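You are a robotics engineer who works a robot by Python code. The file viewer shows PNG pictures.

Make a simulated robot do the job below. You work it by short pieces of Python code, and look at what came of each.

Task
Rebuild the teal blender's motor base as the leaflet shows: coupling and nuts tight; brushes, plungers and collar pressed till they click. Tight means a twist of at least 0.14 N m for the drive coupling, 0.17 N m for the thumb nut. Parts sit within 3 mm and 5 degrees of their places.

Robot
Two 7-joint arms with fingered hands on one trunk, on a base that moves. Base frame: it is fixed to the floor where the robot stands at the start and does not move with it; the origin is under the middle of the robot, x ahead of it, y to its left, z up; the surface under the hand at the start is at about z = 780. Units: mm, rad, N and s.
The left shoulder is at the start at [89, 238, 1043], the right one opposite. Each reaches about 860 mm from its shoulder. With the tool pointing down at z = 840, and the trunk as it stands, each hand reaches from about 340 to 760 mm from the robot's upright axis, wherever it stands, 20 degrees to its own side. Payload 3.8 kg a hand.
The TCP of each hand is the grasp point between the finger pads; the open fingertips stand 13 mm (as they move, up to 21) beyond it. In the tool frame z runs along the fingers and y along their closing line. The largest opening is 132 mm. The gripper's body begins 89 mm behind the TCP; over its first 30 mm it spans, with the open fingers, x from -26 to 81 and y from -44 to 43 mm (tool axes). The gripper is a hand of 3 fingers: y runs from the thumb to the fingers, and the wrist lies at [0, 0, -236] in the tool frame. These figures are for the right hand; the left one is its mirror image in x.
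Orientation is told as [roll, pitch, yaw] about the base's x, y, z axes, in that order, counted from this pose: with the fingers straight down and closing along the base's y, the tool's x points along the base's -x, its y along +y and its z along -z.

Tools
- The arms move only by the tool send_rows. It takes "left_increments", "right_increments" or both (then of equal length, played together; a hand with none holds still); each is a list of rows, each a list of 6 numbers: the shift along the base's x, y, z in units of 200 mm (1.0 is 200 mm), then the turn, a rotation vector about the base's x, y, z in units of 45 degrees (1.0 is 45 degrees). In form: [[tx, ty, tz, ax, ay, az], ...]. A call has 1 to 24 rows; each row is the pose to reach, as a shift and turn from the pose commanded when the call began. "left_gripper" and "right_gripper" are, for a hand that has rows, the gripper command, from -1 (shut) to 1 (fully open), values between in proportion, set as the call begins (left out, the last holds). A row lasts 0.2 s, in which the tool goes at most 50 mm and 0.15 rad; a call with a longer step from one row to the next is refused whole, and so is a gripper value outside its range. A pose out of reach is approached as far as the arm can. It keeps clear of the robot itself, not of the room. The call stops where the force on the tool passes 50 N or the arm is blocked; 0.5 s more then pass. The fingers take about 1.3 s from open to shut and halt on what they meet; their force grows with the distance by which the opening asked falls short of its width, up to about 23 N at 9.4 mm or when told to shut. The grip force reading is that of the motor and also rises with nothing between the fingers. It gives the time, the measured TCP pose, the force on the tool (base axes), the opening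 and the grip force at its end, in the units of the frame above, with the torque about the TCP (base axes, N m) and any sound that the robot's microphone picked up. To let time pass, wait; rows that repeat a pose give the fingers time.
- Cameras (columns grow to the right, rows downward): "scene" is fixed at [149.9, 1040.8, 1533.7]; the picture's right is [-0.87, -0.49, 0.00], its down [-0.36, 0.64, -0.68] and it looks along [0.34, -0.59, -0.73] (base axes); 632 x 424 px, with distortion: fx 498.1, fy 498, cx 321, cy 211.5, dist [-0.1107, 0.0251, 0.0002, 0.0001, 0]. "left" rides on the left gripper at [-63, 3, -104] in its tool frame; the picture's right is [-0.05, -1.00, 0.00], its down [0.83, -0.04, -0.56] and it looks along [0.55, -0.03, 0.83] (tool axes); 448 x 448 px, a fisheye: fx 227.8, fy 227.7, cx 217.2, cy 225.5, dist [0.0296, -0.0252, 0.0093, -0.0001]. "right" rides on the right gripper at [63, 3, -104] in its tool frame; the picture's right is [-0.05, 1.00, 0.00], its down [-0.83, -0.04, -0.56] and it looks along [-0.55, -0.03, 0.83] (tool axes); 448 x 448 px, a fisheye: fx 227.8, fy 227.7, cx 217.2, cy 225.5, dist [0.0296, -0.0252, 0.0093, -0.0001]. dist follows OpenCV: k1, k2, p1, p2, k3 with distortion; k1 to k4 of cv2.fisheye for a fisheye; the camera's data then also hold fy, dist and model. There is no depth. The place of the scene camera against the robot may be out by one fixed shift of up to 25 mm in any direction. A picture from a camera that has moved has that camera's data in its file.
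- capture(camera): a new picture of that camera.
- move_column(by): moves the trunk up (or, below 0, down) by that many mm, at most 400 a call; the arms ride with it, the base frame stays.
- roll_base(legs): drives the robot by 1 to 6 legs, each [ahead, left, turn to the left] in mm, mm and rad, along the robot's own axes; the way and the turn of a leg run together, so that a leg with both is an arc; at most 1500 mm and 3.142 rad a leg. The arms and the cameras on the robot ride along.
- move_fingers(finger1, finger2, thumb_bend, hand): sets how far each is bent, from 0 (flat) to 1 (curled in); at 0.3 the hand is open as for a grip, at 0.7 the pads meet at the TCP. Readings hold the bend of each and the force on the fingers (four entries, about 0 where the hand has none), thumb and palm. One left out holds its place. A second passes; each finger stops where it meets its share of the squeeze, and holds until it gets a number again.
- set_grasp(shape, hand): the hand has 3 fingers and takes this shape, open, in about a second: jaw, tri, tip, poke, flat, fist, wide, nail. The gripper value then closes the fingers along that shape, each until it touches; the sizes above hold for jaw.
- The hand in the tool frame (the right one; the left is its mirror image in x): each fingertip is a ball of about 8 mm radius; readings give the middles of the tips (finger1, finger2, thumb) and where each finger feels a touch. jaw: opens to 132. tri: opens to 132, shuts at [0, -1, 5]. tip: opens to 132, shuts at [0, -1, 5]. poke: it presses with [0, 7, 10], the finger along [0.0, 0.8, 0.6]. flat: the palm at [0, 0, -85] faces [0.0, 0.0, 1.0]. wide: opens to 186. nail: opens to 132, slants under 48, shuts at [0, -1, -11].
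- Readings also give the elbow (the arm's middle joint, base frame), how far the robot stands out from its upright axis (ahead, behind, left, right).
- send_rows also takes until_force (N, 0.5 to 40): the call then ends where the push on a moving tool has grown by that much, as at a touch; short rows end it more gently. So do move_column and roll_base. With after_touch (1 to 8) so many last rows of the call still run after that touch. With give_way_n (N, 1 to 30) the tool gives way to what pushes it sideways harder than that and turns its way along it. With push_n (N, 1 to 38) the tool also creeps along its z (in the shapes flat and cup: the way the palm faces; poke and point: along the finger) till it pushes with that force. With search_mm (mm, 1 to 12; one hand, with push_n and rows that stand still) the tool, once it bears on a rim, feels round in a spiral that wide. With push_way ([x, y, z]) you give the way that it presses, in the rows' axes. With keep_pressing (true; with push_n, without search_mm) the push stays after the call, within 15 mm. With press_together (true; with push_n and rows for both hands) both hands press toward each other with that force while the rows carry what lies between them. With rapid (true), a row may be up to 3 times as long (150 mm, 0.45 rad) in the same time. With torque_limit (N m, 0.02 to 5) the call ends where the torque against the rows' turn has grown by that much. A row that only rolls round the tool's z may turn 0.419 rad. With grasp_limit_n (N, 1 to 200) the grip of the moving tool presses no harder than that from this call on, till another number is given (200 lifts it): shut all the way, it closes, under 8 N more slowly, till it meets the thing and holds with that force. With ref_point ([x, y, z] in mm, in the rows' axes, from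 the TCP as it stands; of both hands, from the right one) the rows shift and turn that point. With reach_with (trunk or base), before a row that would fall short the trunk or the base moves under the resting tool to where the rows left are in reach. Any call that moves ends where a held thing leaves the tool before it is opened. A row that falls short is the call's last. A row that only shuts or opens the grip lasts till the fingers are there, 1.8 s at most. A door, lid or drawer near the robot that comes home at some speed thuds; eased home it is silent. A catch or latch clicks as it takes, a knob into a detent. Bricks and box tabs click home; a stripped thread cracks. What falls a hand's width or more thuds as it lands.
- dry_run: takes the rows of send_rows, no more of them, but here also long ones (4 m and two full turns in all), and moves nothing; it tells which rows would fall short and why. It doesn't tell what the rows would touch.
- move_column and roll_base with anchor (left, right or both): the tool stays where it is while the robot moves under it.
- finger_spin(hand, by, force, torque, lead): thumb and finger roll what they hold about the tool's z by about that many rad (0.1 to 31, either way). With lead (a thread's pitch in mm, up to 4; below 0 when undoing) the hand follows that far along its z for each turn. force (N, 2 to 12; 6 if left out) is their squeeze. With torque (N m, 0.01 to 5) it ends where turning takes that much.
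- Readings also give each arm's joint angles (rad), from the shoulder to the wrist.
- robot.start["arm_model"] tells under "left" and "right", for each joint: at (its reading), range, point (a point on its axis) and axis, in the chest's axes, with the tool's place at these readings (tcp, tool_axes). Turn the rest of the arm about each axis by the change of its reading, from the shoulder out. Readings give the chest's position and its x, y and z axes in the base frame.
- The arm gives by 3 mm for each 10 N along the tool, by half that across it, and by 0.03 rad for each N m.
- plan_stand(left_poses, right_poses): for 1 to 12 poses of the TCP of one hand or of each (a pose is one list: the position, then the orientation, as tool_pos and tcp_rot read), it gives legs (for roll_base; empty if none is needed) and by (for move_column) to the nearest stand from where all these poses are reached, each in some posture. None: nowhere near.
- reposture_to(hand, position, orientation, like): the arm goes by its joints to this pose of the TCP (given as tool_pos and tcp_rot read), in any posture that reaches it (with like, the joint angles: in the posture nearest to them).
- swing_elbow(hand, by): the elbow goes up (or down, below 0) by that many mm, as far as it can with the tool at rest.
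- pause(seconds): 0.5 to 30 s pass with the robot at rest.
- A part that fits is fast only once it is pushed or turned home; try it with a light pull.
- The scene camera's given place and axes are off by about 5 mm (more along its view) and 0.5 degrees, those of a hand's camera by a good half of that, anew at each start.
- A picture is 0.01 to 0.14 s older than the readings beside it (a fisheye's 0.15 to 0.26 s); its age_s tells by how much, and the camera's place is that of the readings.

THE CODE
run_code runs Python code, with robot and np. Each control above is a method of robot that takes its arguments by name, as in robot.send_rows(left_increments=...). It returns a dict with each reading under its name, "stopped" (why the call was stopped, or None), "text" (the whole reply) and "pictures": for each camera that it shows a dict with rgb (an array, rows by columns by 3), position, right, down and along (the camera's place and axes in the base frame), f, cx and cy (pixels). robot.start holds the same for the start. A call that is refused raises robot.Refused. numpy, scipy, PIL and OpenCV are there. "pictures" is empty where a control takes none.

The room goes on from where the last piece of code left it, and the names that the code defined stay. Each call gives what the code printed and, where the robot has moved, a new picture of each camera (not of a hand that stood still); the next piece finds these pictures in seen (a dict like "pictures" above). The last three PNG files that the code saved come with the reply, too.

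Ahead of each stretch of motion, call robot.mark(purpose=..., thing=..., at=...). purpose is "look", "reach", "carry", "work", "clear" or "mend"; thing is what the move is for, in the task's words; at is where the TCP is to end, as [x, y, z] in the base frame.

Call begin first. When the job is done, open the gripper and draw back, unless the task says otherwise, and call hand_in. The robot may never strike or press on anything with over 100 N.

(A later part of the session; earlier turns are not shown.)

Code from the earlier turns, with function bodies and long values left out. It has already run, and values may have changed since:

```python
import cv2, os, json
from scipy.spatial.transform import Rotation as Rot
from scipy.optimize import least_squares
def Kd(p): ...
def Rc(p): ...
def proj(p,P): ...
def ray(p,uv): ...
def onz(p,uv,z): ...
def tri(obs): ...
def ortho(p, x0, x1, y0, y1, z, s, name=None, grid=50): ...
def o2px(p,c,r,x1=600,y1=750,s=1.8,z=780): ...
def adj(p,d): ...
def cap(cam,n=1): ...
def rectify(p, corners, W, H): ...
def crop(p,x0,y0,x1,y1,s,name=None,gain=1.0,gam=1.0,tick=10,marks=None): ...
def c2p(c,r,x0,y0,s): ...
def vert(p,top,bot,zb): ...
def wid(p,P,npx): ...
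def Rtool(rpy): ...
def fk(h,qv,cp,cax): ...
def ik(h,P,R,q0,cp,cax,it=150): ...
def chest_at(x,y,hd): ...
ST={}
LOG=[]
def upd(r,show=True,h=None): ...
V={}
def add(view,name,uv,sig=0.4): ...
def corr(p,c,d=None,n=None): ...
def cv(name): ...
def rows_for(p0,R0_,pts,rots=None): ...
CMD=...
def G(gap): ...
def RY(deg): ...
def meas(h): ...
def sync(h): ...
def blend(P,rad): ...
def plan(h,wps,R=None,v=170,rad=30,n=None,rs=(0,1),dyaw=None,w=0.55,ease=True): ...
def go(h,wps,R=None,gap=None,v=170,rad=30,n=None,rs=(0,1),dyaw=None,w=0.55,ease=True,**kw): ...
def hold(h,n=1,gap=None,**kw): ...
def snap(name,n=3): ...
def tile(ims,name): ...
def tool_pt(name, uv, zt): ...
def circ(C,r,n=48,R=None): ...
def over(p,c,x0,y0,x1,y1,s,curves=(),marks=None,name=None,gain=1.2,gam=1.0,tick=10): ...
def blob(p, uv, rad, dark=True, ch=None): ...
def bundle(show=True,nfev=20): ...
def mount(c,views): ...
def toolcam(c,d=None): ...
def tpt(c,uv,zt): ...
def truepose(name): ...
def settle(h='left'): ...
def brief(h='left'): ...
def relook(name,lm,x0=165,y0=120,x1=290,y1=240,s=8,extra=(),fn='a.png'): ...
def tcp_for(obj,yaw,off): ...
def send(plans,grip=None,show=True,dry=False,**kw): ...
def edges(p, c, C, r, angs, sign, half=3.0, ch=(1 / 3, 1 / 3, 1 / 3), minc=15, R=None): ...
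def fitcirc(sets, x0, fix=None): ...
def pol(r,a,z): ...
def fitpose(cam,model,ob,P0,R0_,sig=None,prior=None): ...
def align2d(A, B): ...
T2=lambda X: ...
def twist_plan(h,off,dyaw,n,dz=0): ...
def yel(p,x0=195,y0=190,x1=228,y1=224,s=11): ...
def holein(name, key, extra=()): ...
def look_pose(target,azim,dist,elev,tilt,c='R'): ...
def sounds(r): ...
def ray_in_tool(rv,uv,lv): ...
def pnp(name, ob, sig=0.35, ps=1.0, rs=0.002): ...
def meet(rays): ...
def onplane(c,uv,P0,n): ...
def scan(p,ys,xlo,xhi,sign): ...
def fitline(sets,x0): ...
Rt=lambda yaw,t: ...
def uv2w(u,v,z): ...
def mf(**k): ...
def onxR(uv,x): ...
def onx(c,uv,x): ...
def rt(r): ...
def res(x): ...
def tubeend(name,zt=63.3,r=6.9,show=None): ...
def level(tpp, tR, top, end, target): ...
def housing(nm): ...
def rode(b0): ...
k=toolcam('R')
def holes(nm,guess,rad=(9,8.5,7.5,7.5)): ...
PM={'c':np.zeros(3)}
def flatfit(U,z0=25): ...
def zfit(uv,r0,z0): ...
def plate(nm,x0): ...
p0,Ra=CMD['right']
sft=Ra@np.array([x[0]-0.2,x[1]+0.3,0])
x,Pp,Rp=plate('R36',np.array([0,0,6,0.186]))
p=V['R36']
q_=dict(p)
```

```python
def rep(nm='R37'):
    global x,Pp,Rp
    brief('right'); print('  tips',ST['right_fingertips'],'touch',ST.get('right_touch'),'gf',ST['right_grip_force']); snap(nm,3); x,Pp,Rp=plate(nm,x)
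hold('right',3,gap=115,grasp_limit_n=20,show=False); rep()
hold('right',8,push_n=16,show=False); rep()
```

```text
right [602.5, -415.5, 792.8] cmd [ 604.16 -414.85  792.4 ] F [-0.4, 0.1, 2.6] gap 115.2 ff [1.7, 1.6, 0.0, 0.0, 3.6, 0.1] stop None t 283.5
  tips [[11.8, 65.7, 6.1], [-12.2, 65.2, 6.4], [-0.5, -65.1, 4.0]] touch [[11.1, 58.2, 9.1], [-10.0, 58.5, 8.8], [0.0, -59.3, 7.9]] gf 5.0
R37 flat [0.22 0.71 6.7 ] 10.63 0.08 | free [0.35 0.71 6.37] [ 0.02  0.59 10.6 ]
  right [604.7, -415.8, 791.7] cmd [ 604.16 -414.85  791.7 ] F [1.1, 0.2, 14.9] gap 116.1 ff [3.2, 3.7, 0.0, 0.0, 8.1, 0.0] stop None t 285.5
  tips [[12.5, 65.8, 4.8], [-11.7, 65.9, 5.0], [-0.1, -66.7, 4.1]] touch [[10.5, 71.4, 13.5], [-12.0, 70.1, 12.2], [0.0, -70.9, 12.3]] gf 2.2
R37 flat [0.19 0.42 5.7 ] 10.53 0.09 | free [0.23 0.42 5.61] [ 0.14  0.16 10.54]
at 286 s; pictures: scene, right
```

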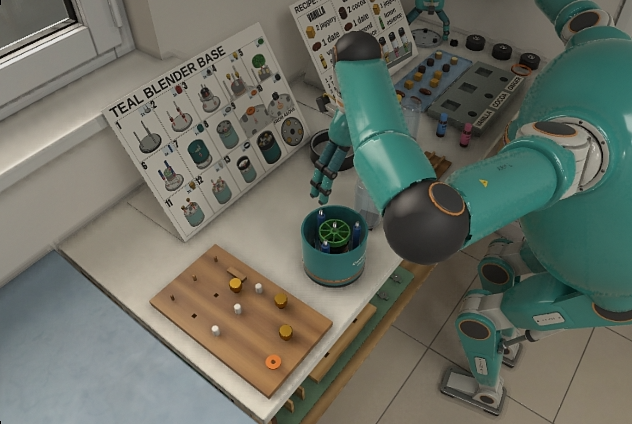

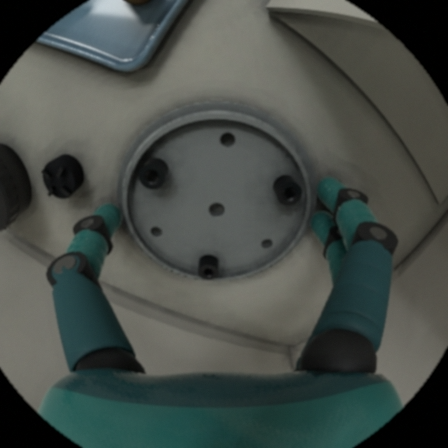

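```python
hold('right',6,gap=0,grasp_limit_n=20,push_n=8,show=False); rep(); print(LOG[-1].keys()-set(robot.start.keys()))
```

```text
right [604.5, -415.9, 792.0] cmd [ 604.16 -414.85  792.  ] F [-0.4, 0.0, 7.4] gap 115.3 ff [2.2, 2.6, 0.0, 0.1, 6.0, 0.0] stop None t 286.9
  tips [[12.6, 65.4, 4.9], [-12.1, 64.8, 5.4], [-0.5, -66.8, 4.4]] touch [[11.2, 64.1, 11.3], [-10.8, 65.0, 10.9], [0.1, -66.5, 9.8]] gf 5.1
R37 flat [0.2  0.6  5.94] 10.55 0.05 | free [0.22 0.6  5.88] [ 0.09  0.1  10.56]
{'right_mean force', "right joints allow a turn about the tool's z of", 'right_touch', 'left_mean force'}
at 287 s; pictures: scene
```

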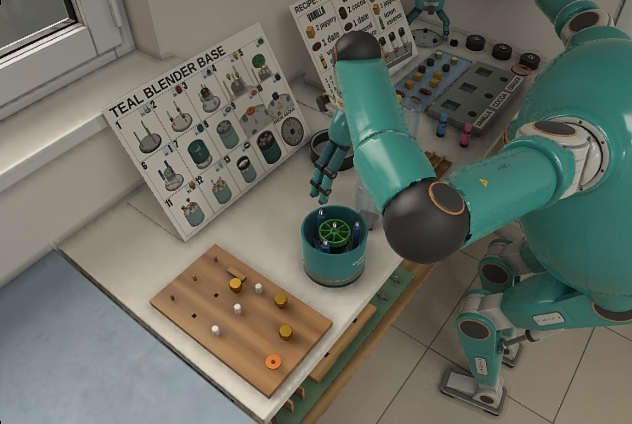

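```python
def step(dz,**kw):
    P=np.repeat((CMD['right'][0]+[0,0,dz])[None],4,0); r=send({'right':(P,np.zeros((4,3)))},show=False,**kw)
    print('dz',dz,'meanF',r.get('right_mean force'),'M',r['right_moment']); rep(); return r
r=step(2.2,grip={'right':G(103)})
r=step(1.0)
```

```text
dz 2.2 meanF [0.1, -0.34, 4.36] M [-0.04, 0.07, 0.03]
  right [604.5, -415.9, 792.1] cmd [ 604.16 -414.85  794.2 ] F [0.8, -0.5, 4.4] gap 115.3 ff [1.9, 2.1, 0.1, 0.0, 4.5, 0.1] stop None t 287.8
  tips [[12.6, 65.4, 4.9], [-12.1, 64.8, 5.4], [-0.5, -66.8, 4.4]] touch [[10.6, 61.5, 9.8], [-10.8, 61.6, 10.0], [0.4, -61.6, 8.5]] gf 4.7
R37 flat [0.21 0.68 6.06] 10.6 0.05 | free [0.2  0.69 6.09] [ 0.1  -0.06 10.62]
dz 1.0 meanF [0.17, -0.08, 2.53] M [-0.04, 0.09, 0.0]
  right [604.3, -415.9, 792.2] cmd [ 604.16 -414.85  795.2 ] F [0.4, -0.5, 1.6] gap 115.3 ff [1.6, 1.9, 0.1, 0.0, 3.9, 0.0] stop None t 288.7
  tips [[12.6, 65.4, 4.9], [-12.1, 64.8, 5.4], [-0.2, -65.6, 4.7]] touch [[11.2, 58.9, 8.3], [-11.0, 60.0, 9.0], [0.0, -60.0, 8.2]] gf 5.2
R37 flat [0.2  0.8  6.12] 10.62 0.06 | free [0.16 0.8  6.22] [ 0.09 -0.19 10.64]
at 289 s; pictures: scene
```

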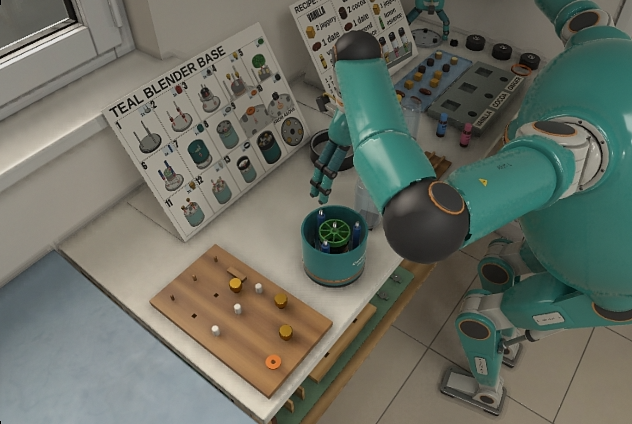

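```python
r=step(1.0)
r=step(0.8)
```

```text
dz 1.0 meanF [0.13, -0.26, 2.93] M [-0.01, 0.04, -0.02]
  right [604.3, -415.9, 792.2] cmd [ 604.16 -414.85  796.2 ] F [0.8, -0.6, 2.7] gap 115.3 ff [1.5, 2.0, 0.1, 0.0, 4.1, 0.0] stop None t 289.6
  tips [[12.6, 65.4, 4.9], [-12.1, 64.8, 5.4], [-0.2, -65.6, 4.7]] touch [[11.0, 60.1, 8.0], [-12.1, 59.7, 9.1], [0.0, -59.4, 9.4]] gf 5.2
R37 flat [0.19 0.81 6.11] 10.61 0.05 | free [0.17 0.81 6.15] [ 0.07 -0.09 10.63]
dz 0.8 meanF [-0.17, -0.05, 0.98] M [-0.04, 0.05, 0.01]
  right [603.0, -415.8, 794.6] cmd [ 604.16 -414.85  797.  ] F [0.4, 0.7, 1.2] gap 114.4 ff [1.6, 1.7, 0.0, 0.0, 3.3, 0.0] stop None t 290.5
  tips [[11.9, 65.1, 6.3], [-12.1, 64.8, 5.4], [-0.2, -65.6, 4.7]] touch [[10.8, 59.3, 9.0], [-10.1, 59.0, 8.9], [-0.7, -59.4, 8.8]] gf 5.2
R37 flat [0.28 0.68 6.9 ] 10.61 0.09 | free [0.24 0.68 7.01] [ 0.14 -0.2  10.63]
at 291 s; pictures: scene
```

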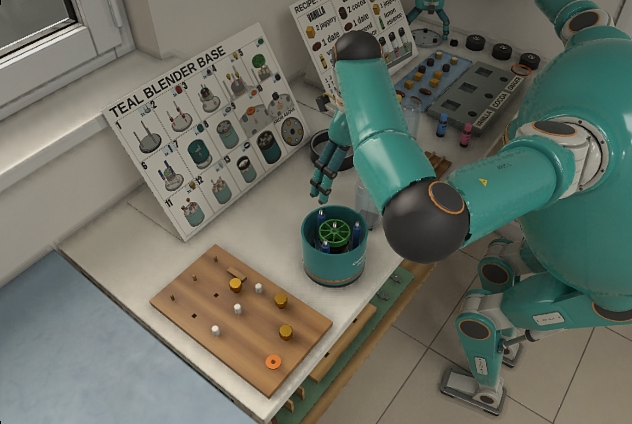

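```python
r=step(1.0)
if ST['right_finger_gap']>111: r=step(1.0)
```

```text
dz 1.0 meanF [0.17, 0.03, 1.61] M [-0.02, 0.0, 0.01]
  right [604.0, -416.3, 795.8] cmd [ 604.16 -414.85  798.  ] F [-1.2, -1.0, 2.2] gap 112.4 ff [1.6, 1.4, 0.1, 0.0, 2.8, 0.1] stop None t 291.8
  tips [[12.0, 63.7, 5.3], [-12.4, 63.3, 5.9], [-0.6, -63.1, 5.0]] touch [[11.0, 59.0, 10.9], [-11.0, 58.7, 10.7], [0.2, -58.7, 10.0]] gf 5.2
R37 flat [0.39 0.59 8.59] 10.61 0.11 | free [0.28 0.59 8.86] [ 0.12 -0.51 10.65]
dz 1.0 meanF [0.41, -0.26, 2.57] M [0.01, 0.01, 0.0]
  right [603.3, -415.4, 796.6] cmd [ 604.16 -414.85  799.  ] F [0.3, 0.0, 4.5] gap 109.0 ff [1.2, 1.4, 0.1, 0.1, 2.8, 0.0] stop None t 293.1
  tips [[12.0, 61.0, 6.0], [-11.4, 61.3, 5.8], [-0.1, -61.2, 4.8]] touch [[11.0, 59.4, 11.6], [-11.3, 58.8, 12.5], [0.5, -57.6, 10.9]] gf 7.2
R37 flat [0.23 0.71 9.77] 10.61 0.15 | free [0.22 0.72 9.78] [ 0.29 -0.03 10.66]
at 293 s; pictures: scene, right
```

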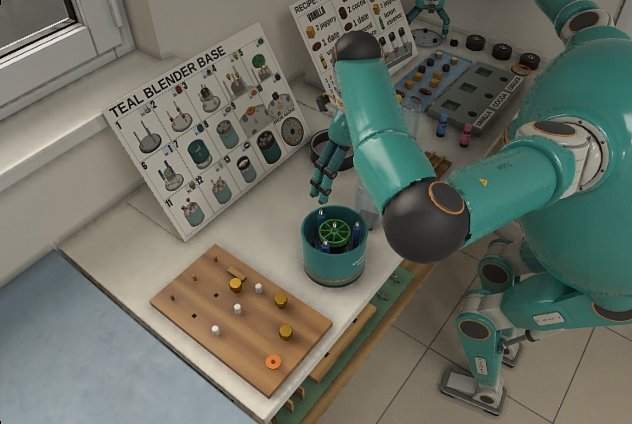

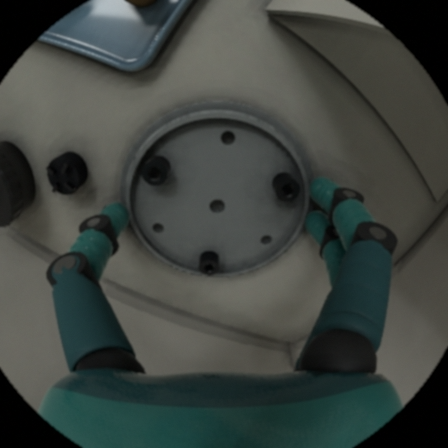

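```python
r=hold('right',5,gap=94,grasp_limit_n=20,push_n=5,show=False); print(r.get('right_mean force')); rep()
```

```text
[-0.3, -0.31, 4.4]
  right [603.2, -415.5, 796.7] cmd [ 604.16 -414.85  796.7 ] F [-1.1, -0.5, 4.0] gap 105.5 ff [1.9, 1.8, 0.1, 0.0, 4.0, 0.0] stop None t 294.2
  tips [[12.1, 59.5, 5.9], [-11.7, 60.7, 5.8], [0.5, -60.3, 4.1]] touch [[11.2, 57.0, 10.8], [-10.3, 58.7, 12.0], [-0.5, -56.8, 10.0]] gf 4.9
R37 flat [0.35 0.85 9.89] 10.56 0.18 | free [0.39 0.86 9.81] [ 0.39  0.13 10.61]
at 294 s; pictures: scene, right
```

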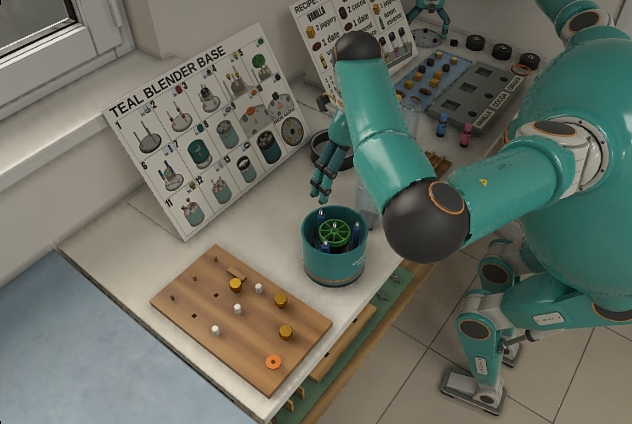

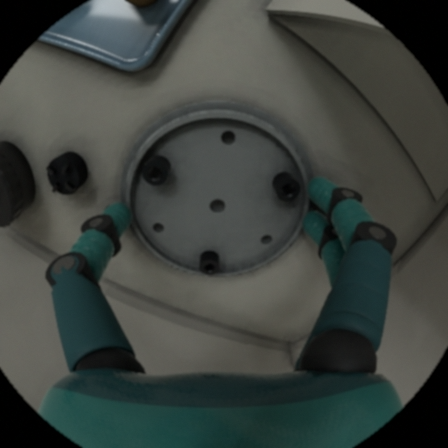

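```python
r=step(3.0)
if ST['right_finger_gap']>101: r=step(1.5)
```

```text
dz 3.0 meanF [-0.54, -0.44, 2.08] M [0.01, -0.05, -0.01]
  right [604.2, -414.6, 797.3] cmd [ 604.16 -414.85  799.7 ] F [-0.3, 0.4, 1.8] gap 105.5 ff [1.5, 1.5, 0.1, 0.0, 3.2, 0.0] stop None t 295.1
  tips [[12.1, 59.5, 5.9], [-11.7, 60.7, 5.8], [-0.3, -59.6, 4.3]] touch [[11.0, 55.7, 9.9], [-11.1, 56.0, 11.3], [0.2, -53.4, 8.9]] gf 4.5
R37 flat [ 0.36  0.83 10.9 ] 10.64 0.22 | free [ 0.25  0.85 11.18] [ 0.4  -0.54 10.72]
dz 1.5 meanF [-0.34, 0.13, 0.31] M [0.03, 0.0, 0.0]
  right [604.5, -415.1, 799.3] cmd [ 604.16 -414.85  801.2 ] F [0.5, 0.2, 0.4] gap 103.7 ff [1.3, 1.3, 0.1, 0.0, 2.3, 0.1] stop None t 296.1
  tips [[13.3, 59.3, 6.1], [-12.0, 58.4, 5.6], [0.2, -58.9, 4.6]] touch [[10.8, 54.3, 10.6], [-9.5, 53.3, 10.0], [-0.5, -53.4, 10.3]] gf 5.2
R37 flat [ 0.51  1.05 12.09] 10.64 0.18 | free [ 0.66  1.05 11.72] [ 0.19  0.68 10.64]
at 296 s; pictures: scene
```

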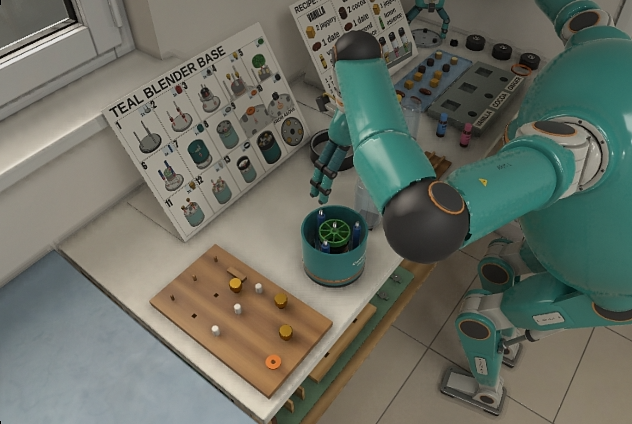

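```python
def bosspos(x,a=60): 
    return x[:3]+41*np.array([np.cos(x[3]+np.radians(a)),np.sin(x[3]+np.radians(a)),0])
p0,Ra=CMD['right']; bw=p0+Ra@bosspos(x); cw=p0+Ra@x[:3]; ang=np.degrees(np.arctan2(*(bw-cw)[1::-1])); print(bw,cw,ang)
BY=ang-90; tb=tcp_for(bw,BY,(0.2,5.3))
robot.mark(purpose='reach',thing='top plate, by one of its bosses',at=[*tb,801])
go('right',[p0+[0,0,20]],n=3,gap=110,show=False); brief('right')
go('right',[[*tb,p0[2]+22],[*tb,p0[2]+14]],R=RY(BY),gap=9,n=9,rad=5,show=False); brief('right')
settle(); snap('R38',6); print(ST['right_fingertips'],V['R38']['tp'])
Rn=CMD['right'][1]; xg=np.r_[Rn.T@(cw-CMD['right'][0]),np.radians(30)]; print(xg)
Pm=np.array([PM[kk] for kk in PM])@Rot.from_euler('z',xg[3]).as_matrix().T+xg[:3]; print(proj(k,Pm).round(1))
over(V['R38'],k,60,100,280,300,5,[circ(bosspos(xg)-[0,0,10.3],6,24)],marks=Pm,name='a.png',gain=1.8);
```

```text
[ 633.15 -384.25  789.11] [ 604.86 -413.92  789.11] 46.36093385626605
  right [604.4, -414.6, 819.5] cmd [ 604.16 -414.85  821.2 ] F [0.1, -0.2, 0.6] gap 110.1 ff [0.1, 0.0, 0.0, 0.0, 0.0, 0.0] stop None t 297.2
  right [628.9, -389.0, 813.1] cmd [ 629.64 -388.23  815.2 ] F [0.6, -0.1, -0.4] gap 12.9 ff [0.0, 0.0, 0.0, 0.0, 0.1, 0.0] stop None t 299.5
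[[11.3, 9.4, 4.5], [-12.0, 10.9, 3.9], [-0.3, -11.5, 3.2]] [ 628.9 -388.9  813.2]
[  0.2  -35.7   26.09   0.52]
[[162.3 196.5]
 [186.9 141.5]
 [108.1 200.6]
 [197.6 238. ]]
at 300 s; pictures: scene, right, a.png
```

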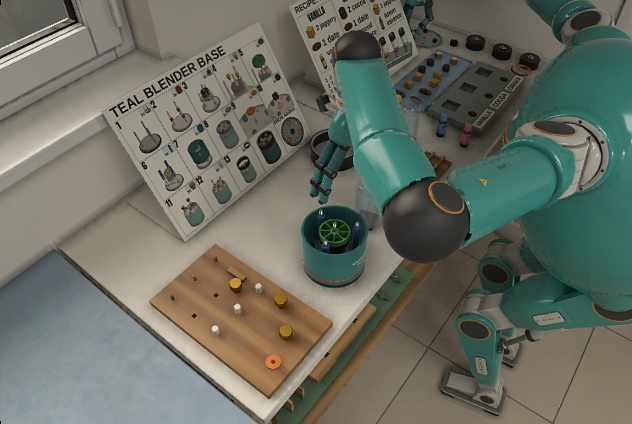

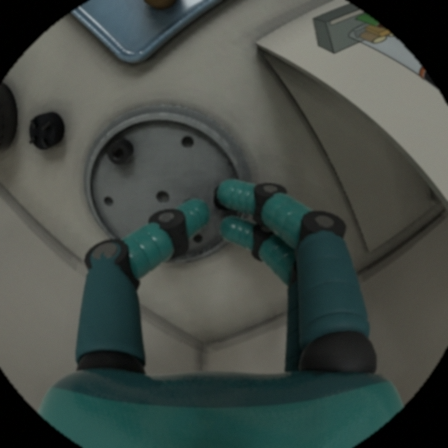

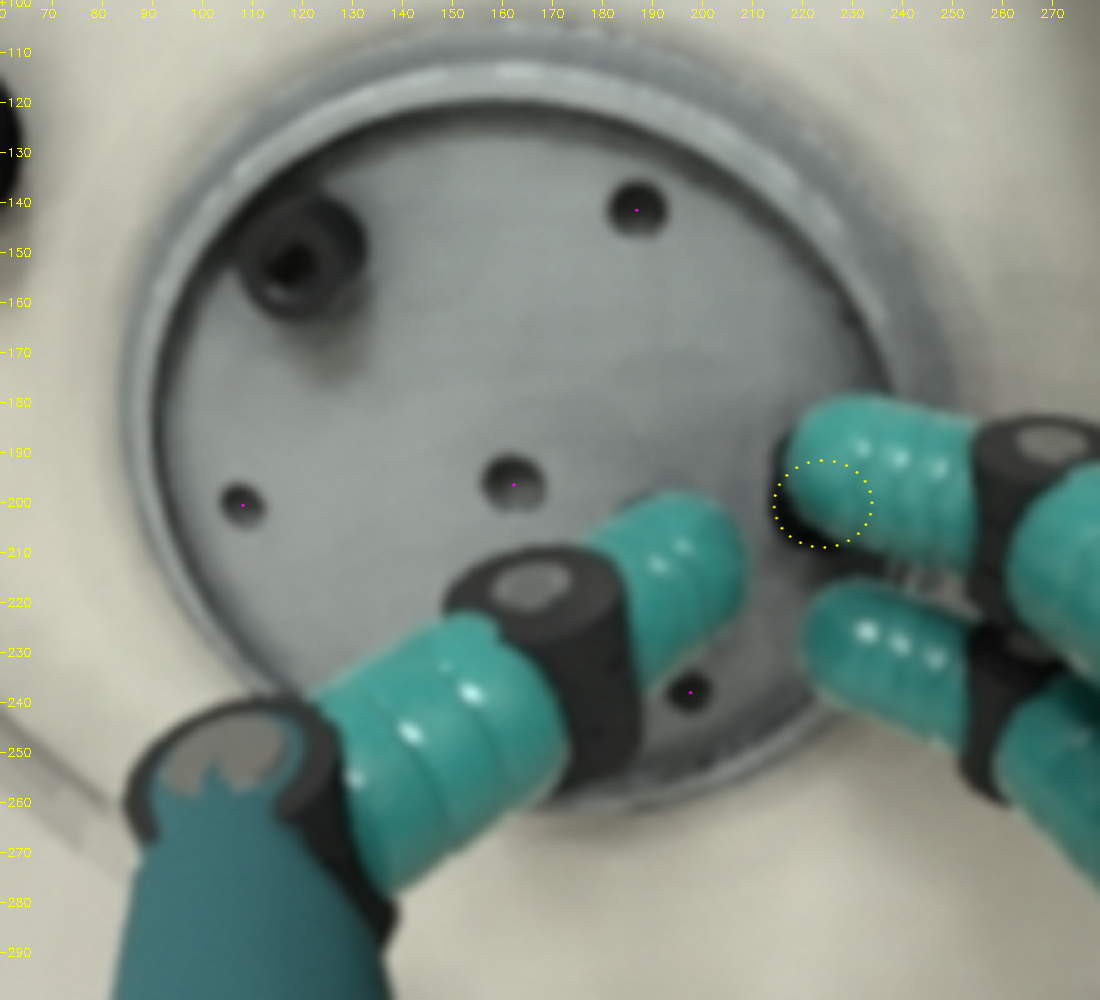

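```python
def plate(nm,x0,ks=None,Rg=None):
    R=Rot.from_euler('z',x0[3]).as_matrix(); Rq=R if Rg is None else Rg; g={kk:proj(k,Rq@PM[kk]+x0[:3])[0] for kk in PM}
    U={kk:blob(V[nm],g[kk],rd)[0] for kk,rd in zip(PM,(10,9.5,7.5,7.5)) if ks is None or kk in ks}
    Pp,Rp,f=fitpose(k,PM,U,np.array(x0[:3]),Rq,prior=[20,20,20,.2,.2,.2])
    def res(x):
        R=Rot.from_euler('z',x[3]).as_matrix(); return (proj(k,np.array([PM[kk] for kk in U])@R.T+x[:3])-np.array(list(U.values()))).ravel()
    s=least_squares(res,x0); x=s.x
    print(nm,'flat',x[:3].round(2),np.degrees(x[3]).round(2),np.abs(s.fun).max().round(2),'| free',Pp.round(2),Rot.from_matrix(Rp).as_euler('xyz',degrees=True).round(2),(np.abs(f[:-6]).max()*0.4).round(2)); return x,Pp,Rp
x,Pp,Rp=plate('R38',xg,['c','h1','h2']); bt=bosspos(x); print(bt)
p0,Ra=CMD['right']; tq=p0+Ra@np.array([bt[0]+0.2,bt[1]-3.7,0])
go('right',[tq+[0,0,-1],tq+[0,0,-18]],v=20,rad=1,until_force=4,show=False); brief('right'); print(ST['right_fingertips'],ST.get('right_touch'))
settle(); print(ST['right_mean force']); x=np.array([-0.2,3.7-41,x[2]-(p0[2]-CMD['right'][0][2]),x[3]]); snap('R39',4); x,Pp,Rp=plate('R39',x,['c','h1','h2']); print(bosspos(x))
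crop(V['R39'],60,100,300,300,4,name='a.png',gain=1.8);
```

```text
R38 flat [  0.69 -35.54  25.66] 30.05 0.3 | free [ -0.13 -36.21  27.83] [ 0.32 -2.83 30.3 ] 0.04
[ 0.66  5.46 25.66]
  right [629.9, -387.6, 802.6] cmd [ 630.24 -386.36  802.6 ] F [-0.5, 0.6, 1.4] gap 8.7 ff [0.3, 1.6, 0.0, 0.0, 0.0, 0.0] stop stopped in row 6 (right hand): the force on the tool changed by as much as was asked; the commanded pose now lies on the row's line, as far along as the tool got t 301.8
[[12.0, 11.6, 4.8], [-11.8, 11.6, 5.2], [0.2, -14.4, 4.6]] [None, [-13.5, 11.1, 12.1], None]
[-0.39, -0.43, 1.29]
R39 flat [  0.22 -35.95  13.57] 29.81 1.8 | free [  3.88 -32.87   4.43] [-3.51  7.65 28.55] 0.05
[ 0.35  5.05 13.57]
at 302 s; pictures: scene, right, a.png
```

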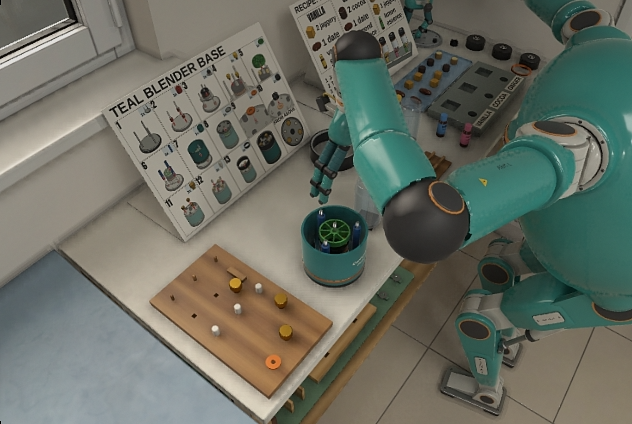

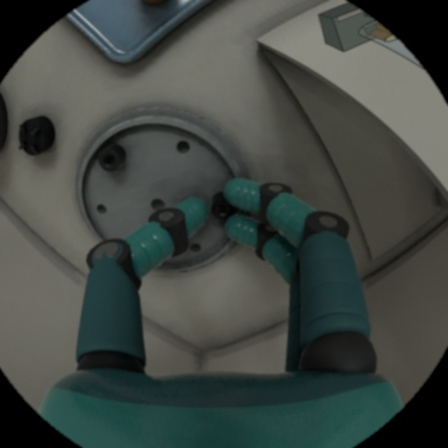

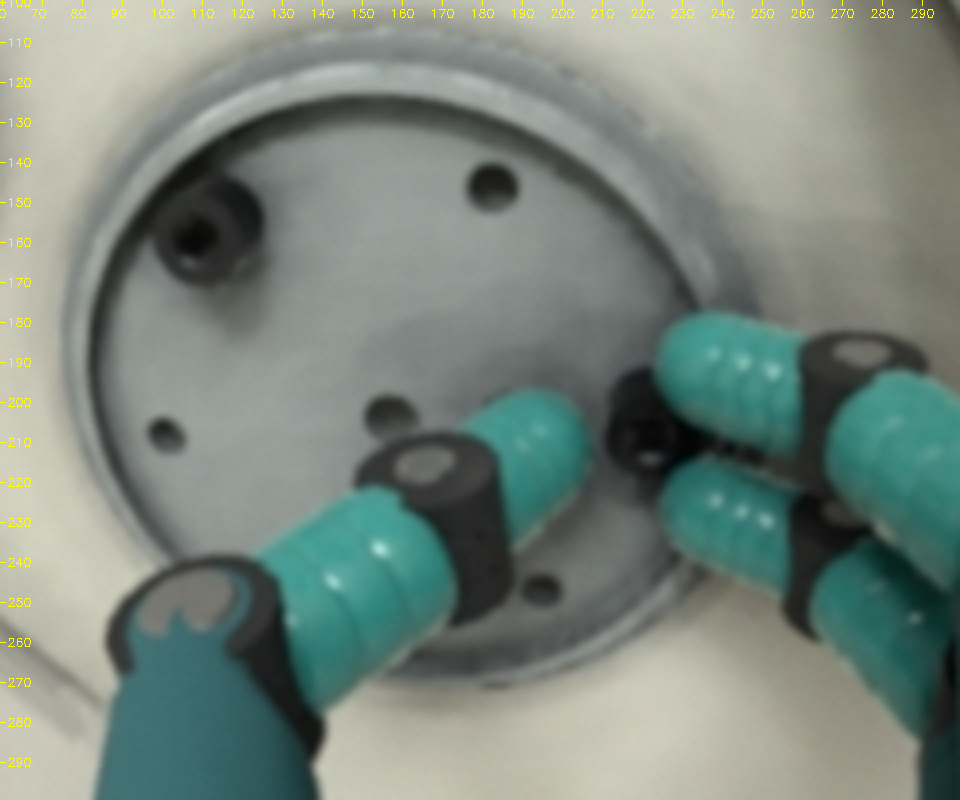

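```python
PM['b2']=np.array([41*np.cos(np.radians(-60)),41*np.sin(np.radians(-60)),-10.3]); RD={'c':10,'h1':9.5,'h2':7.5,'h3':7,'b2':7}
def plate(nm,Pg,Rg,ks=('h1','h2','h3','b2')):
    U={kk:blob(V[nm],proj(k,Rg@PM[kk]+Pg)[0],RD[kk])[0] for kk in ks}
    Pp,Rp,f=fitpose(k,PM,U,np.array(Pg),Rg,prior=[20,20,20,.2,.2,.2])
    print(nm,'centre',Pp.round(2),Rot.from_matrix(Rp).as_euler('xyz',degrees=True).round(2),'res',(np.abs(f[:-6]).max()*0.4).round(2),'boss foot',(Pp+Rp@np.array([20.5,35.5,0])).round(2)); return Pp,Rp
Pp,Rp=plate('R39',np.array([0,-36.5,15]),Rot.from_euler('z',30,degrees=True).as_matrix())
def rep(nm='R40'):
    global Pp,Rp
    brief('right'); print('  tips',ST['right_fingertips'],'touch',ST.get('right_touch'),'gf',ST['right_grip_force']); snap(nm,3); Pp,Rp=plate(nm,Pp,Rp)
r=hold('right',8,gap=3,grasp_limit_n=14,push_n=6,show=False); print(r.get('right_mean force')); rep()
```

```text
R39 centre [ -0.34 -37.12  16.78] [ 0.42 -1.2  30.05] res 0.1 boss foot [-0.38  3.87 17.47]
[-0.14, -0.59, 5.67]
  right [629.4, -387.1, 800.7] cmd [ 630.24 -386.36  800.7 ] F [0.5, 0.1, 5.6] gap 6.7 ff [2.5, 3.9, 0.0, 0.0, 5.3, 0.1] stop None t 304.8
  tips [[12.2, 7.8, 3.6], [-12.3, 10.1, 4.3], [0.0, -10.2, 3.5]] touch [[5.3, 5.2, 5.7], [-8.6, 7.8, 6.8], [1.1, -3.0, 5.6]] gf 5.1
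R40 centre [ -1.16 -39.03  17.78] [ 2.85 -2.21 30.62] res 1.18 boss foot [-1.64  1.88 20.33]
at 305 s; pictures: scene
```

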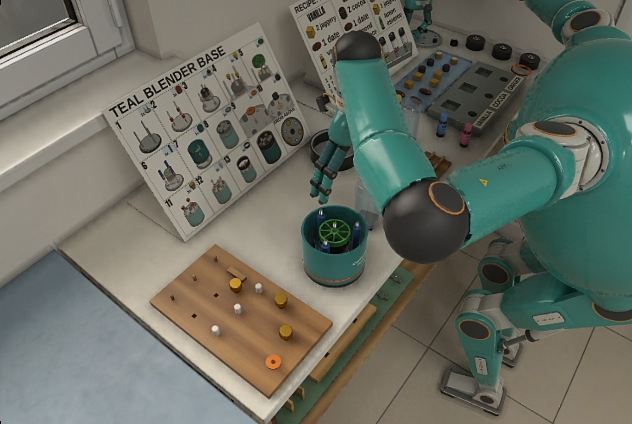

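```python
Pm=np.array([PM[kk] for kk in PM])@Rp.T+Pp
over(V['R40'],k,60,100,300,300,4,marks=Pm,name='a.png',gain=1.8);
Pp,Rp=plate('R40',np.array([-0.3,-38,15.5]),Rot.from_euler('z',30,degrees=True).as_matrix(),('h1','h2','b2'))
```

```text
R40 centre [ -0.39 -37.56  15.59] [ 1.68 -1.19 29.77] res 0.0 boss foot [-0.23  3.41 17.06]
at 305 s; pictures: a.png
```

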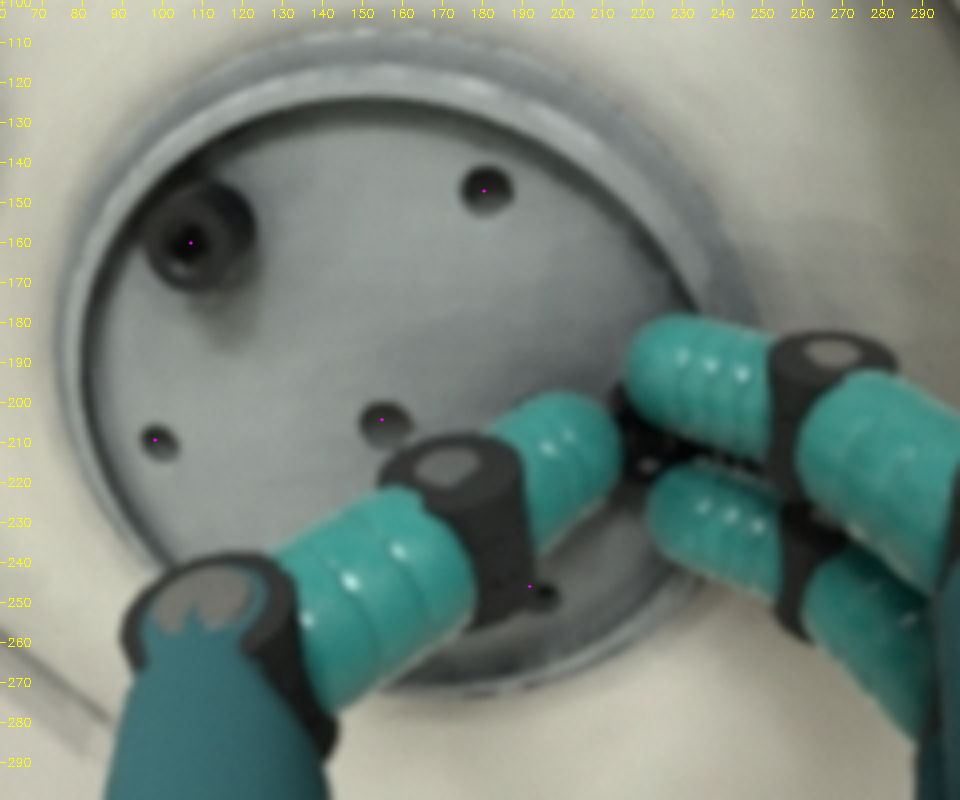

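```python
def rep(nm='R40'):
    global Pp,Rp
    brief('right'); print('  tips',ST['right_fingertips'],'touch',ST.get('right_touch'),'gf',ST['right_grip_force']); snap(nm,3); Pp,Rp=plate(nm,Pp,Rp,('h1','h2','b2'))
r=hold('right',7,push_n=16,show=False); print(r.get('right_mean force')); rep()
r=hold('right',5,gap=0,grasp_limit_n=16,push_n=14,show=False); print(r.get('right_mean force')); rep()
```

```text
[-0.47, -0.71, 13.51]
  right [629.8, -386.7, 798.5] cmd [ 630.24 -386.36  798.5 ] F [-0.1, -1.4, 17.5] gap 7.1 ff [7.8, 11.9, 0.1, 0.0, 11.4, 0.1] stop None t 306.4
  tips [[11.2, 7.0, 3.7], [-12.5, 9.0, 3.5], [0.7, -9.0, 3.0]] touch [[8.1, 5.9, 5.4], [-9.9, 8.8, 5.8], [1.5, -3.1, 4.2]] gf 9.6
R40 centre [  0.04 -37.45  12.9 ] [ 1.49 -0.88 29.59] res 0.0 boss foot [ 0.33  3.52 14.14]
[-0.85, -1.39, 13.65]
  right [629.7, -388.7, 797.3] cmd [ 630.24 -386.36  797.3 ] F [-0.2, -2.5, 13.9] gap 6.5 ff [11.4, 14.7, 0.1, 0.0, 15.4, 0.1] stop None t 307.7
  tips [[11.2, 7.0, 3.7], [-12.2, 8.4, 2.8], [0.1, -7.4, 1.8]] touch [[6.9, 5.9, 3.7], [-7.6, 8.4, 3.8], [0.7, -1.4, 4.6]] gf 16.1
R40 centre [ -0.21 -36.88  13.49] [ 2.07 -1.17 29.68] res 0.0 boss foot [ 0.01  4.08 15.19]
at 308 s; pictures: scene
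```

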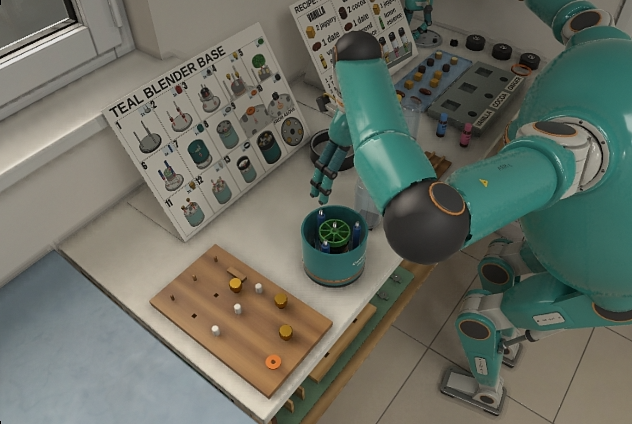

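```python
robot.mark(purpose='carry',thing='top plate',at=[453,545,901])
p0,Ra=CMD['right']
r=go('right',[p0+[0,0,22]],n=6,show=False); brief('right')
settle(); print(ST['right_mean force'],ST['right_moment']); snap('R41',3); print(ST['right_fingertips'],ST.get('right_touch'))
Pm=np.array([PM[kk] for kk in PM])@Rp.T+Pp
over(V['R41'],k,60,100,300,300,4,marks=Pm,name='a.png',gain=1.8);
crop(cap('scene',4),400,15,470,60,12,name='b.png',gain=1.5,tick=5);
```

```text
right [629.8, -388.3, 808.1] cmd [ 630.24 -386.36  808.11] F [-0.2, 0.5, 0.8] gap 0.0 ff [0.1, 0.0, 0.1, 0.0, 0.0, 0.0] stop stopped in row 6 (right hand): the held thing left the tool; the commanded pose is now the measured one t 309.2
[0.31, 0.15, -0.15] [-0.01, 0.02, 0.01]
[[11.7, -2.4, 2.2], [-12.4, 1.4, 2.8], [0.6, 1.6, -0.2]] [[6.9, 5.9, 3.7], [-7.6, 8.4, 3.8], [0.7, -1.4, 4.6]]
at 310 s; pictures: scene, right, a.png, b.png
```

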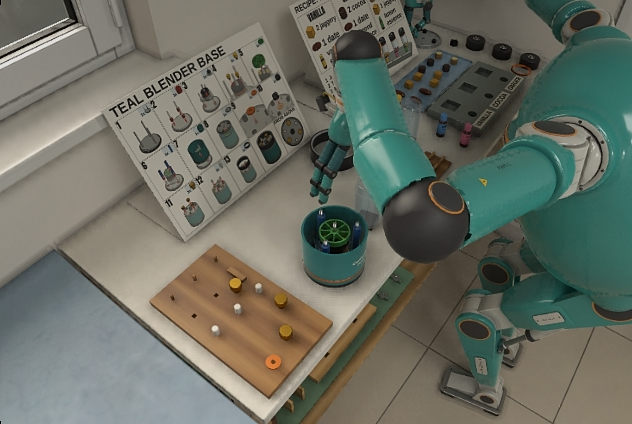

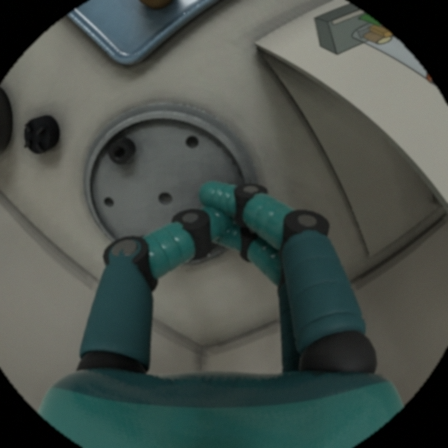

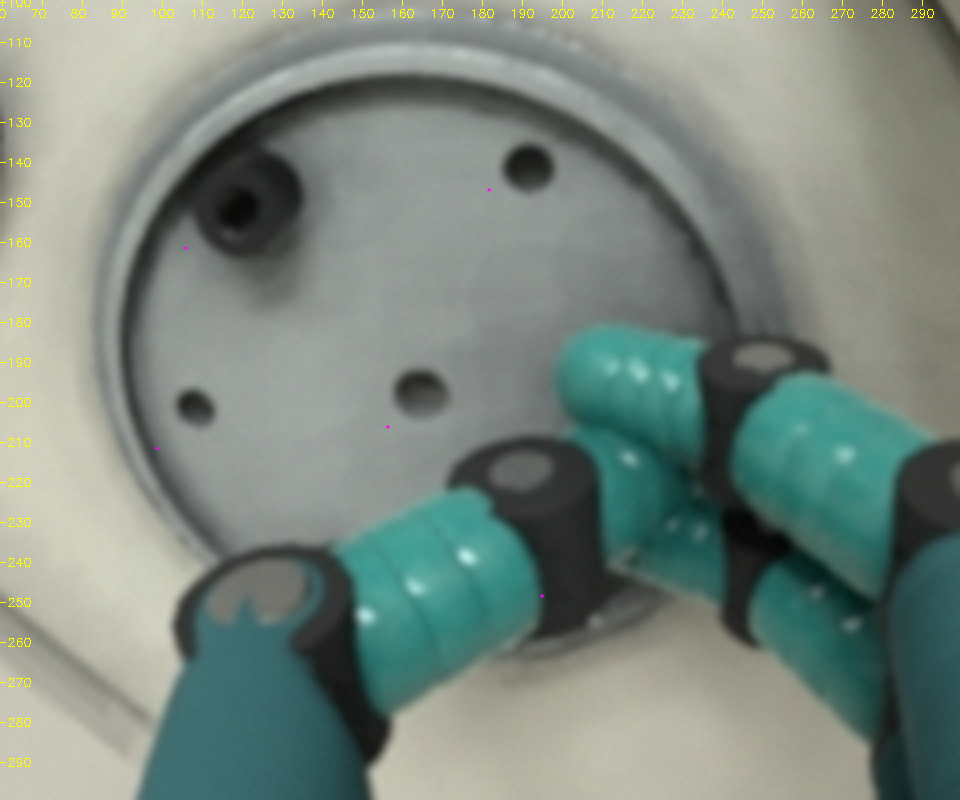

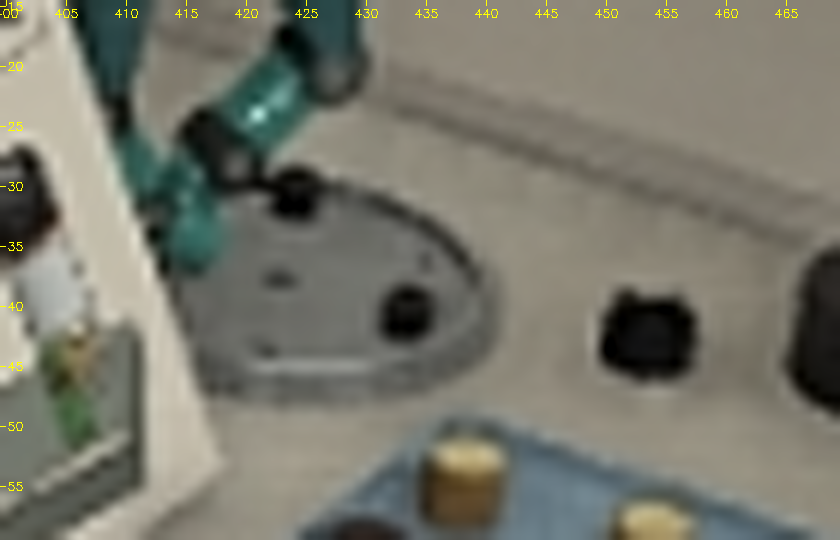

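```python
Pp,Rp=plate('R41',np.array([0,-33.5,21.5]),Rot.from_euler('z',30,degrees=True).as_matrix(),('c','h1','h2','b2'))
tpp,tR=truepose('R41'); print('plate',tpp+tR@Pp, 'b2',tpp+tR@(Pp+Rp@PM['b2']))
ims=[]
for nm,u in [('R29',(126,164)),('R33',(62,176)),('R38',(47,130)),('R41',(42,134))]:
    p=V[nm]; q_=dict(p); q_['flt']=p['flt']+1.0*(p['flt']-cv2.GaussianBlur(p['flt'],(0,0),1.5))
    ims.append(crop(q_,u[0]-28,u[1]-28,u[0]+28,u[1]+28,8,gain=3.0,gam=0.75))
tile(ims,'a.png')
c=cv('R29'); print('wall',onz(c,[[160,245],[220,270],[275,293]],781).round(),onz(c,[[160,255],[220,279],[275,302]],789).round())
c=cv('R33'); print('wall',onz(c,[[110,282],[200,318],[290,343]],781).round(),'tray',onz(c,[[40,44],[90,61],[128,72],[145,60],[186,5]],789).round())
c=cv('R29'); print('lid',onz(c,[[64,178]],815).round(),onz(c,[[98,165]],781).round())
crop(V['R33'],0,0,448,380,2,name='b.png',gain=1.6,tick=20);
```

```text
R41 centre [  1.02 -33.19  22.9 ] [ 0.89 -1.69 31.03] res 0.15 boss foot [ 0.26  7.78 24.06]
plate [ 606.31 -410.04  785.38] b2 [ 566.73 -399.47  795.82]
wall [[ 569. -524.  781.]
 [ 656. -535.  781.]
 [ 755. -552.  781.]] [[ 572. -533.  789.]
 [ 660. -544.  789.]
 [ 761. -564.  789.]]
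wall [[ 553. -518.  781.]
 [ 640. -530.  781.]
 [ 758. -544.  781.]] tray [[ 476. -356.  789.]
 [ 514. -361.  789.]
 [ 537. -362.  789.]
 [ 543. -354.  789.]
 [ 549. -322.  789.]]
lid [[ 451. -452.  815.]] [[ 474. -444.  781.]]
at 310 s; pictures: a.png, b.png
```

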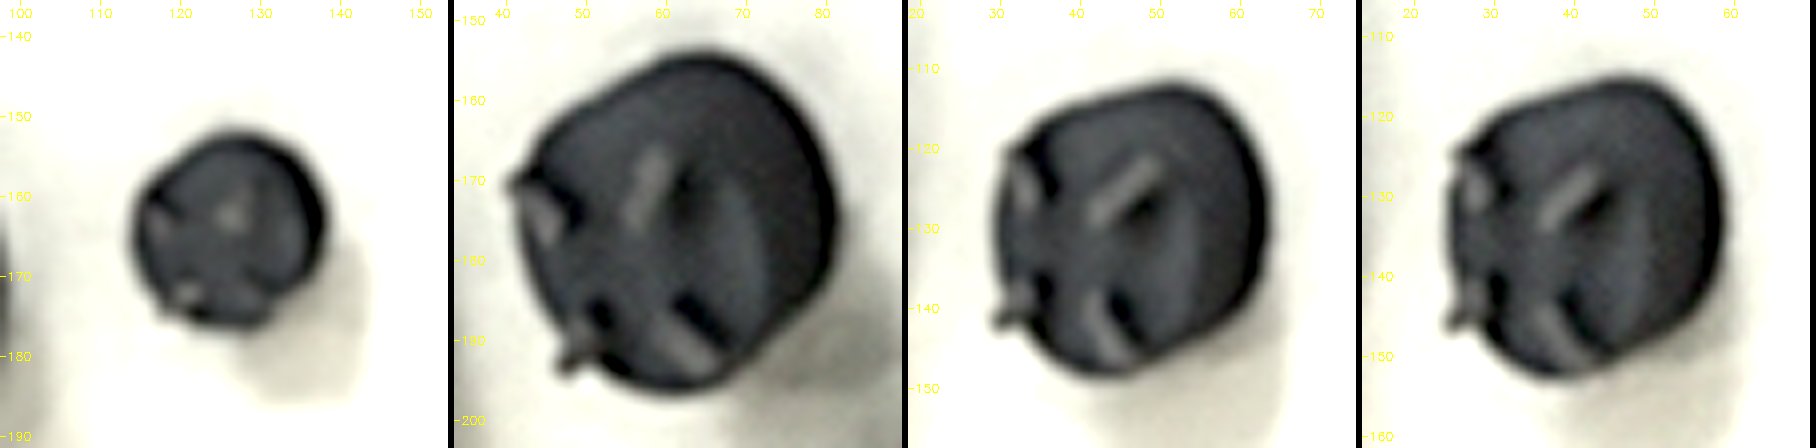

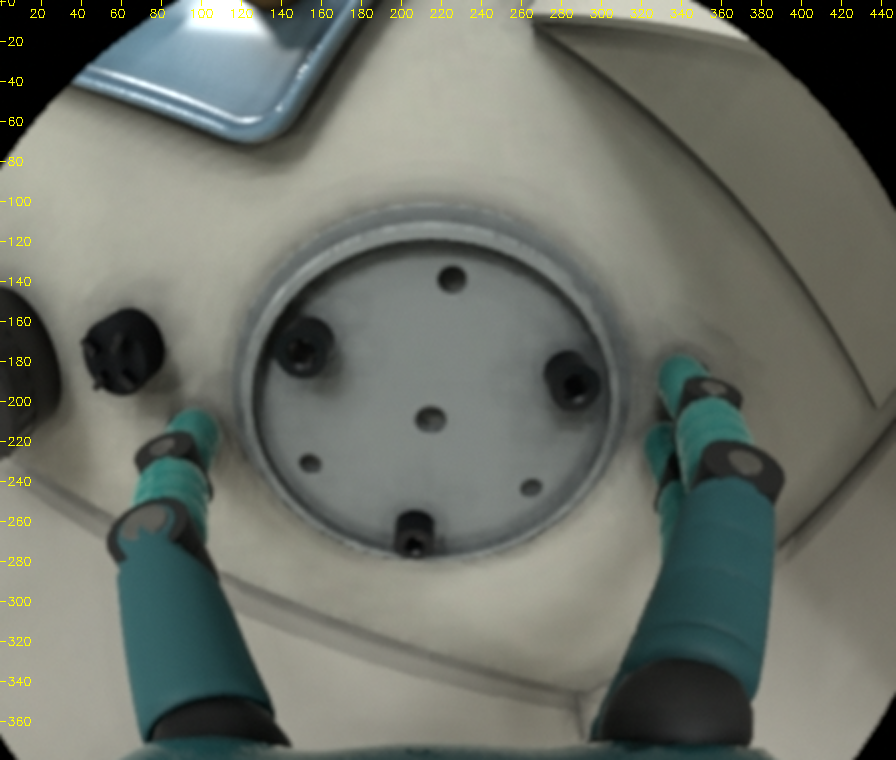

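```python
D={'R33':([(65,154),(73,157.5),(79,166),(81.5,175),(79,183)],[(42,176),(45,185),(55,194.5),(62,196.7),(69,194),(72.5,184),(45,164.5)],[(57.5,171.5),(44,173.5),(49,191.5),(63,189.5)]),
   'R38':([(52,111.5),(59,115),(63,123),(63.6,131),(60,141)],[(29.3,130),(31,121),(36,146),(43,148.6),(51,145),(54,133),(38,114.8)],[(45.5,125.3),(32.5,123.5),(31.5,140),(44,142)]),
   'R41':([(47,115),(54,119),(58,127),(58.7,135),(55,145)],[(24.3,134),(26,125),(31,150),(38,152.7),(46,149),(49,137),(33,118.8)],[(40,130),(27.5,128),(26,144),(38.5,146)])}
for nm,(b_,t_,te) in D.items():
    c=cv(nm)
    f=lambda x:np.r_[np.linalg.norm(onz(c,np.array(b_,float),781)[:,:2]-x[:2],axis=1)-x[3],np.linalg.norm(onz(c,np.array(t_,float),x[2])[:,:2]-x[:2],axis=1)-x[3]]
    s=least_squares(f,[512,-426,795,12]); 
    g=lambda z:onz(c,np.array(te,float),z[0])[:,:2].mean(0)-s.x[:2]
    s2=least_squares(g,[800]); T=onz(c,np.array(te,float),s2.x[0]); print(nm,s.x.round(1),np.abs(s.fun).max().round(2),'teeth z',s2.x.round(1),(T[:,:2]-s.x[:2]).round(1).tolist())
print(ST["right joints allow a turn about the tool's z of"],ST['right_joint angles'])
```

```text
R33 [ 508.5 -431.   791.7   12.1] 0.37 teeth z [795.8] [[2.9, 7.5], [-7.3, 2.9], [-2.8, -8.1], [7.8, -2.8]]
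R38 [ 508.9 -431.   792.5   12.2] 0.38 teeth z [795.9] [[3.2, 8.3], [-7.9, 2.8], [-3.3, -8.1], [7.5, -2.6]]
R41 [ 508.4 -430.   792.3   12. ] 0.26 teeth z [795.9] [[3.4, 7.9], [-7.3, 2.8], [-3.6, -8.0], [7.2, -2.4]]
[3.84, -2.094] [1.573, 1.372, -1.03, 0.981, 1.595, -1.546, -0.822]
at 310 s; pictures: none, as the robot has not moved
```

```python
cw=tpp+tR@Pp; bw=tpp+tR@(Pp+Rp@PM['b2']); offc=CMD['right'][0]-V['R41']['tp']; print(offc)
ang=np.degrees(np.arctan2(*(bw-cw)[1::-1])); BY=ang-90; print(ang)
def Rx_tool(deg): return Rot.from_euler('x',deg,degrees=True).as_matrix()
Rg=RY(BY)@Rx_tool(-6); print('thumb tip lower?',(Rg@np.array([0,-10,4]))[2],(Rg@np.array([0,10,4]))[2])
tb=bw[:2]+offc[:2]*0.5-(Rg@np.array([0,3.9,5]))[:2]
p0=CMD['right'][0]
wp=[p0+[0,0,12],[*tb,822],[*tb,815]]
go('right',wp,R=Rg,dry=True)
go('right',[p0+[0,0,12],[*tb,822],[tb[0]-35,tb[1]-20,820]],R=RY(BY)@Rx_tool(-17),dry=True)
qv=np.array(ST['right_joint angles'])
for t in np.linspace(0,1,6):
    qv,e1,e2,pts,mg=ik('right',p0*(1-t)+t*np.r_[tb,815],RY(-43.6+t*(BY+43.6))@Rx_tool(-6*t),qv,np.array(ST['chest position']),ST['chest axes'],it=15)
print(qv.round(2),pts[3].round(),e1,e2)
```

```text
[0.44 1.94 0.01]
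165.04326142320824
thumb tip lower? -5.023372214149629 -2.9328029487965583
every row is in reach
right fingertips at the last pose, as now bent (base frame): [[569.0, -413.0, 813.0], [571.0, -388.0, 812.0], [569.0, -400.0, 815.0]]
every row is in reach
right fingertips at the last pose, as now bent (base frame): [[534.0, -433.0, 817.0], [536.0, -408.0, 817.0], [534.0, -420.0, 820.0]]
[ 1.48  1.5  -0.99  1.13  1.67 -1.62 -2.87] [ 297. -379. 1063.] 1.6077746776921858e-13 2.1351064492252802e-16
at 310 s; pictures: scene
```

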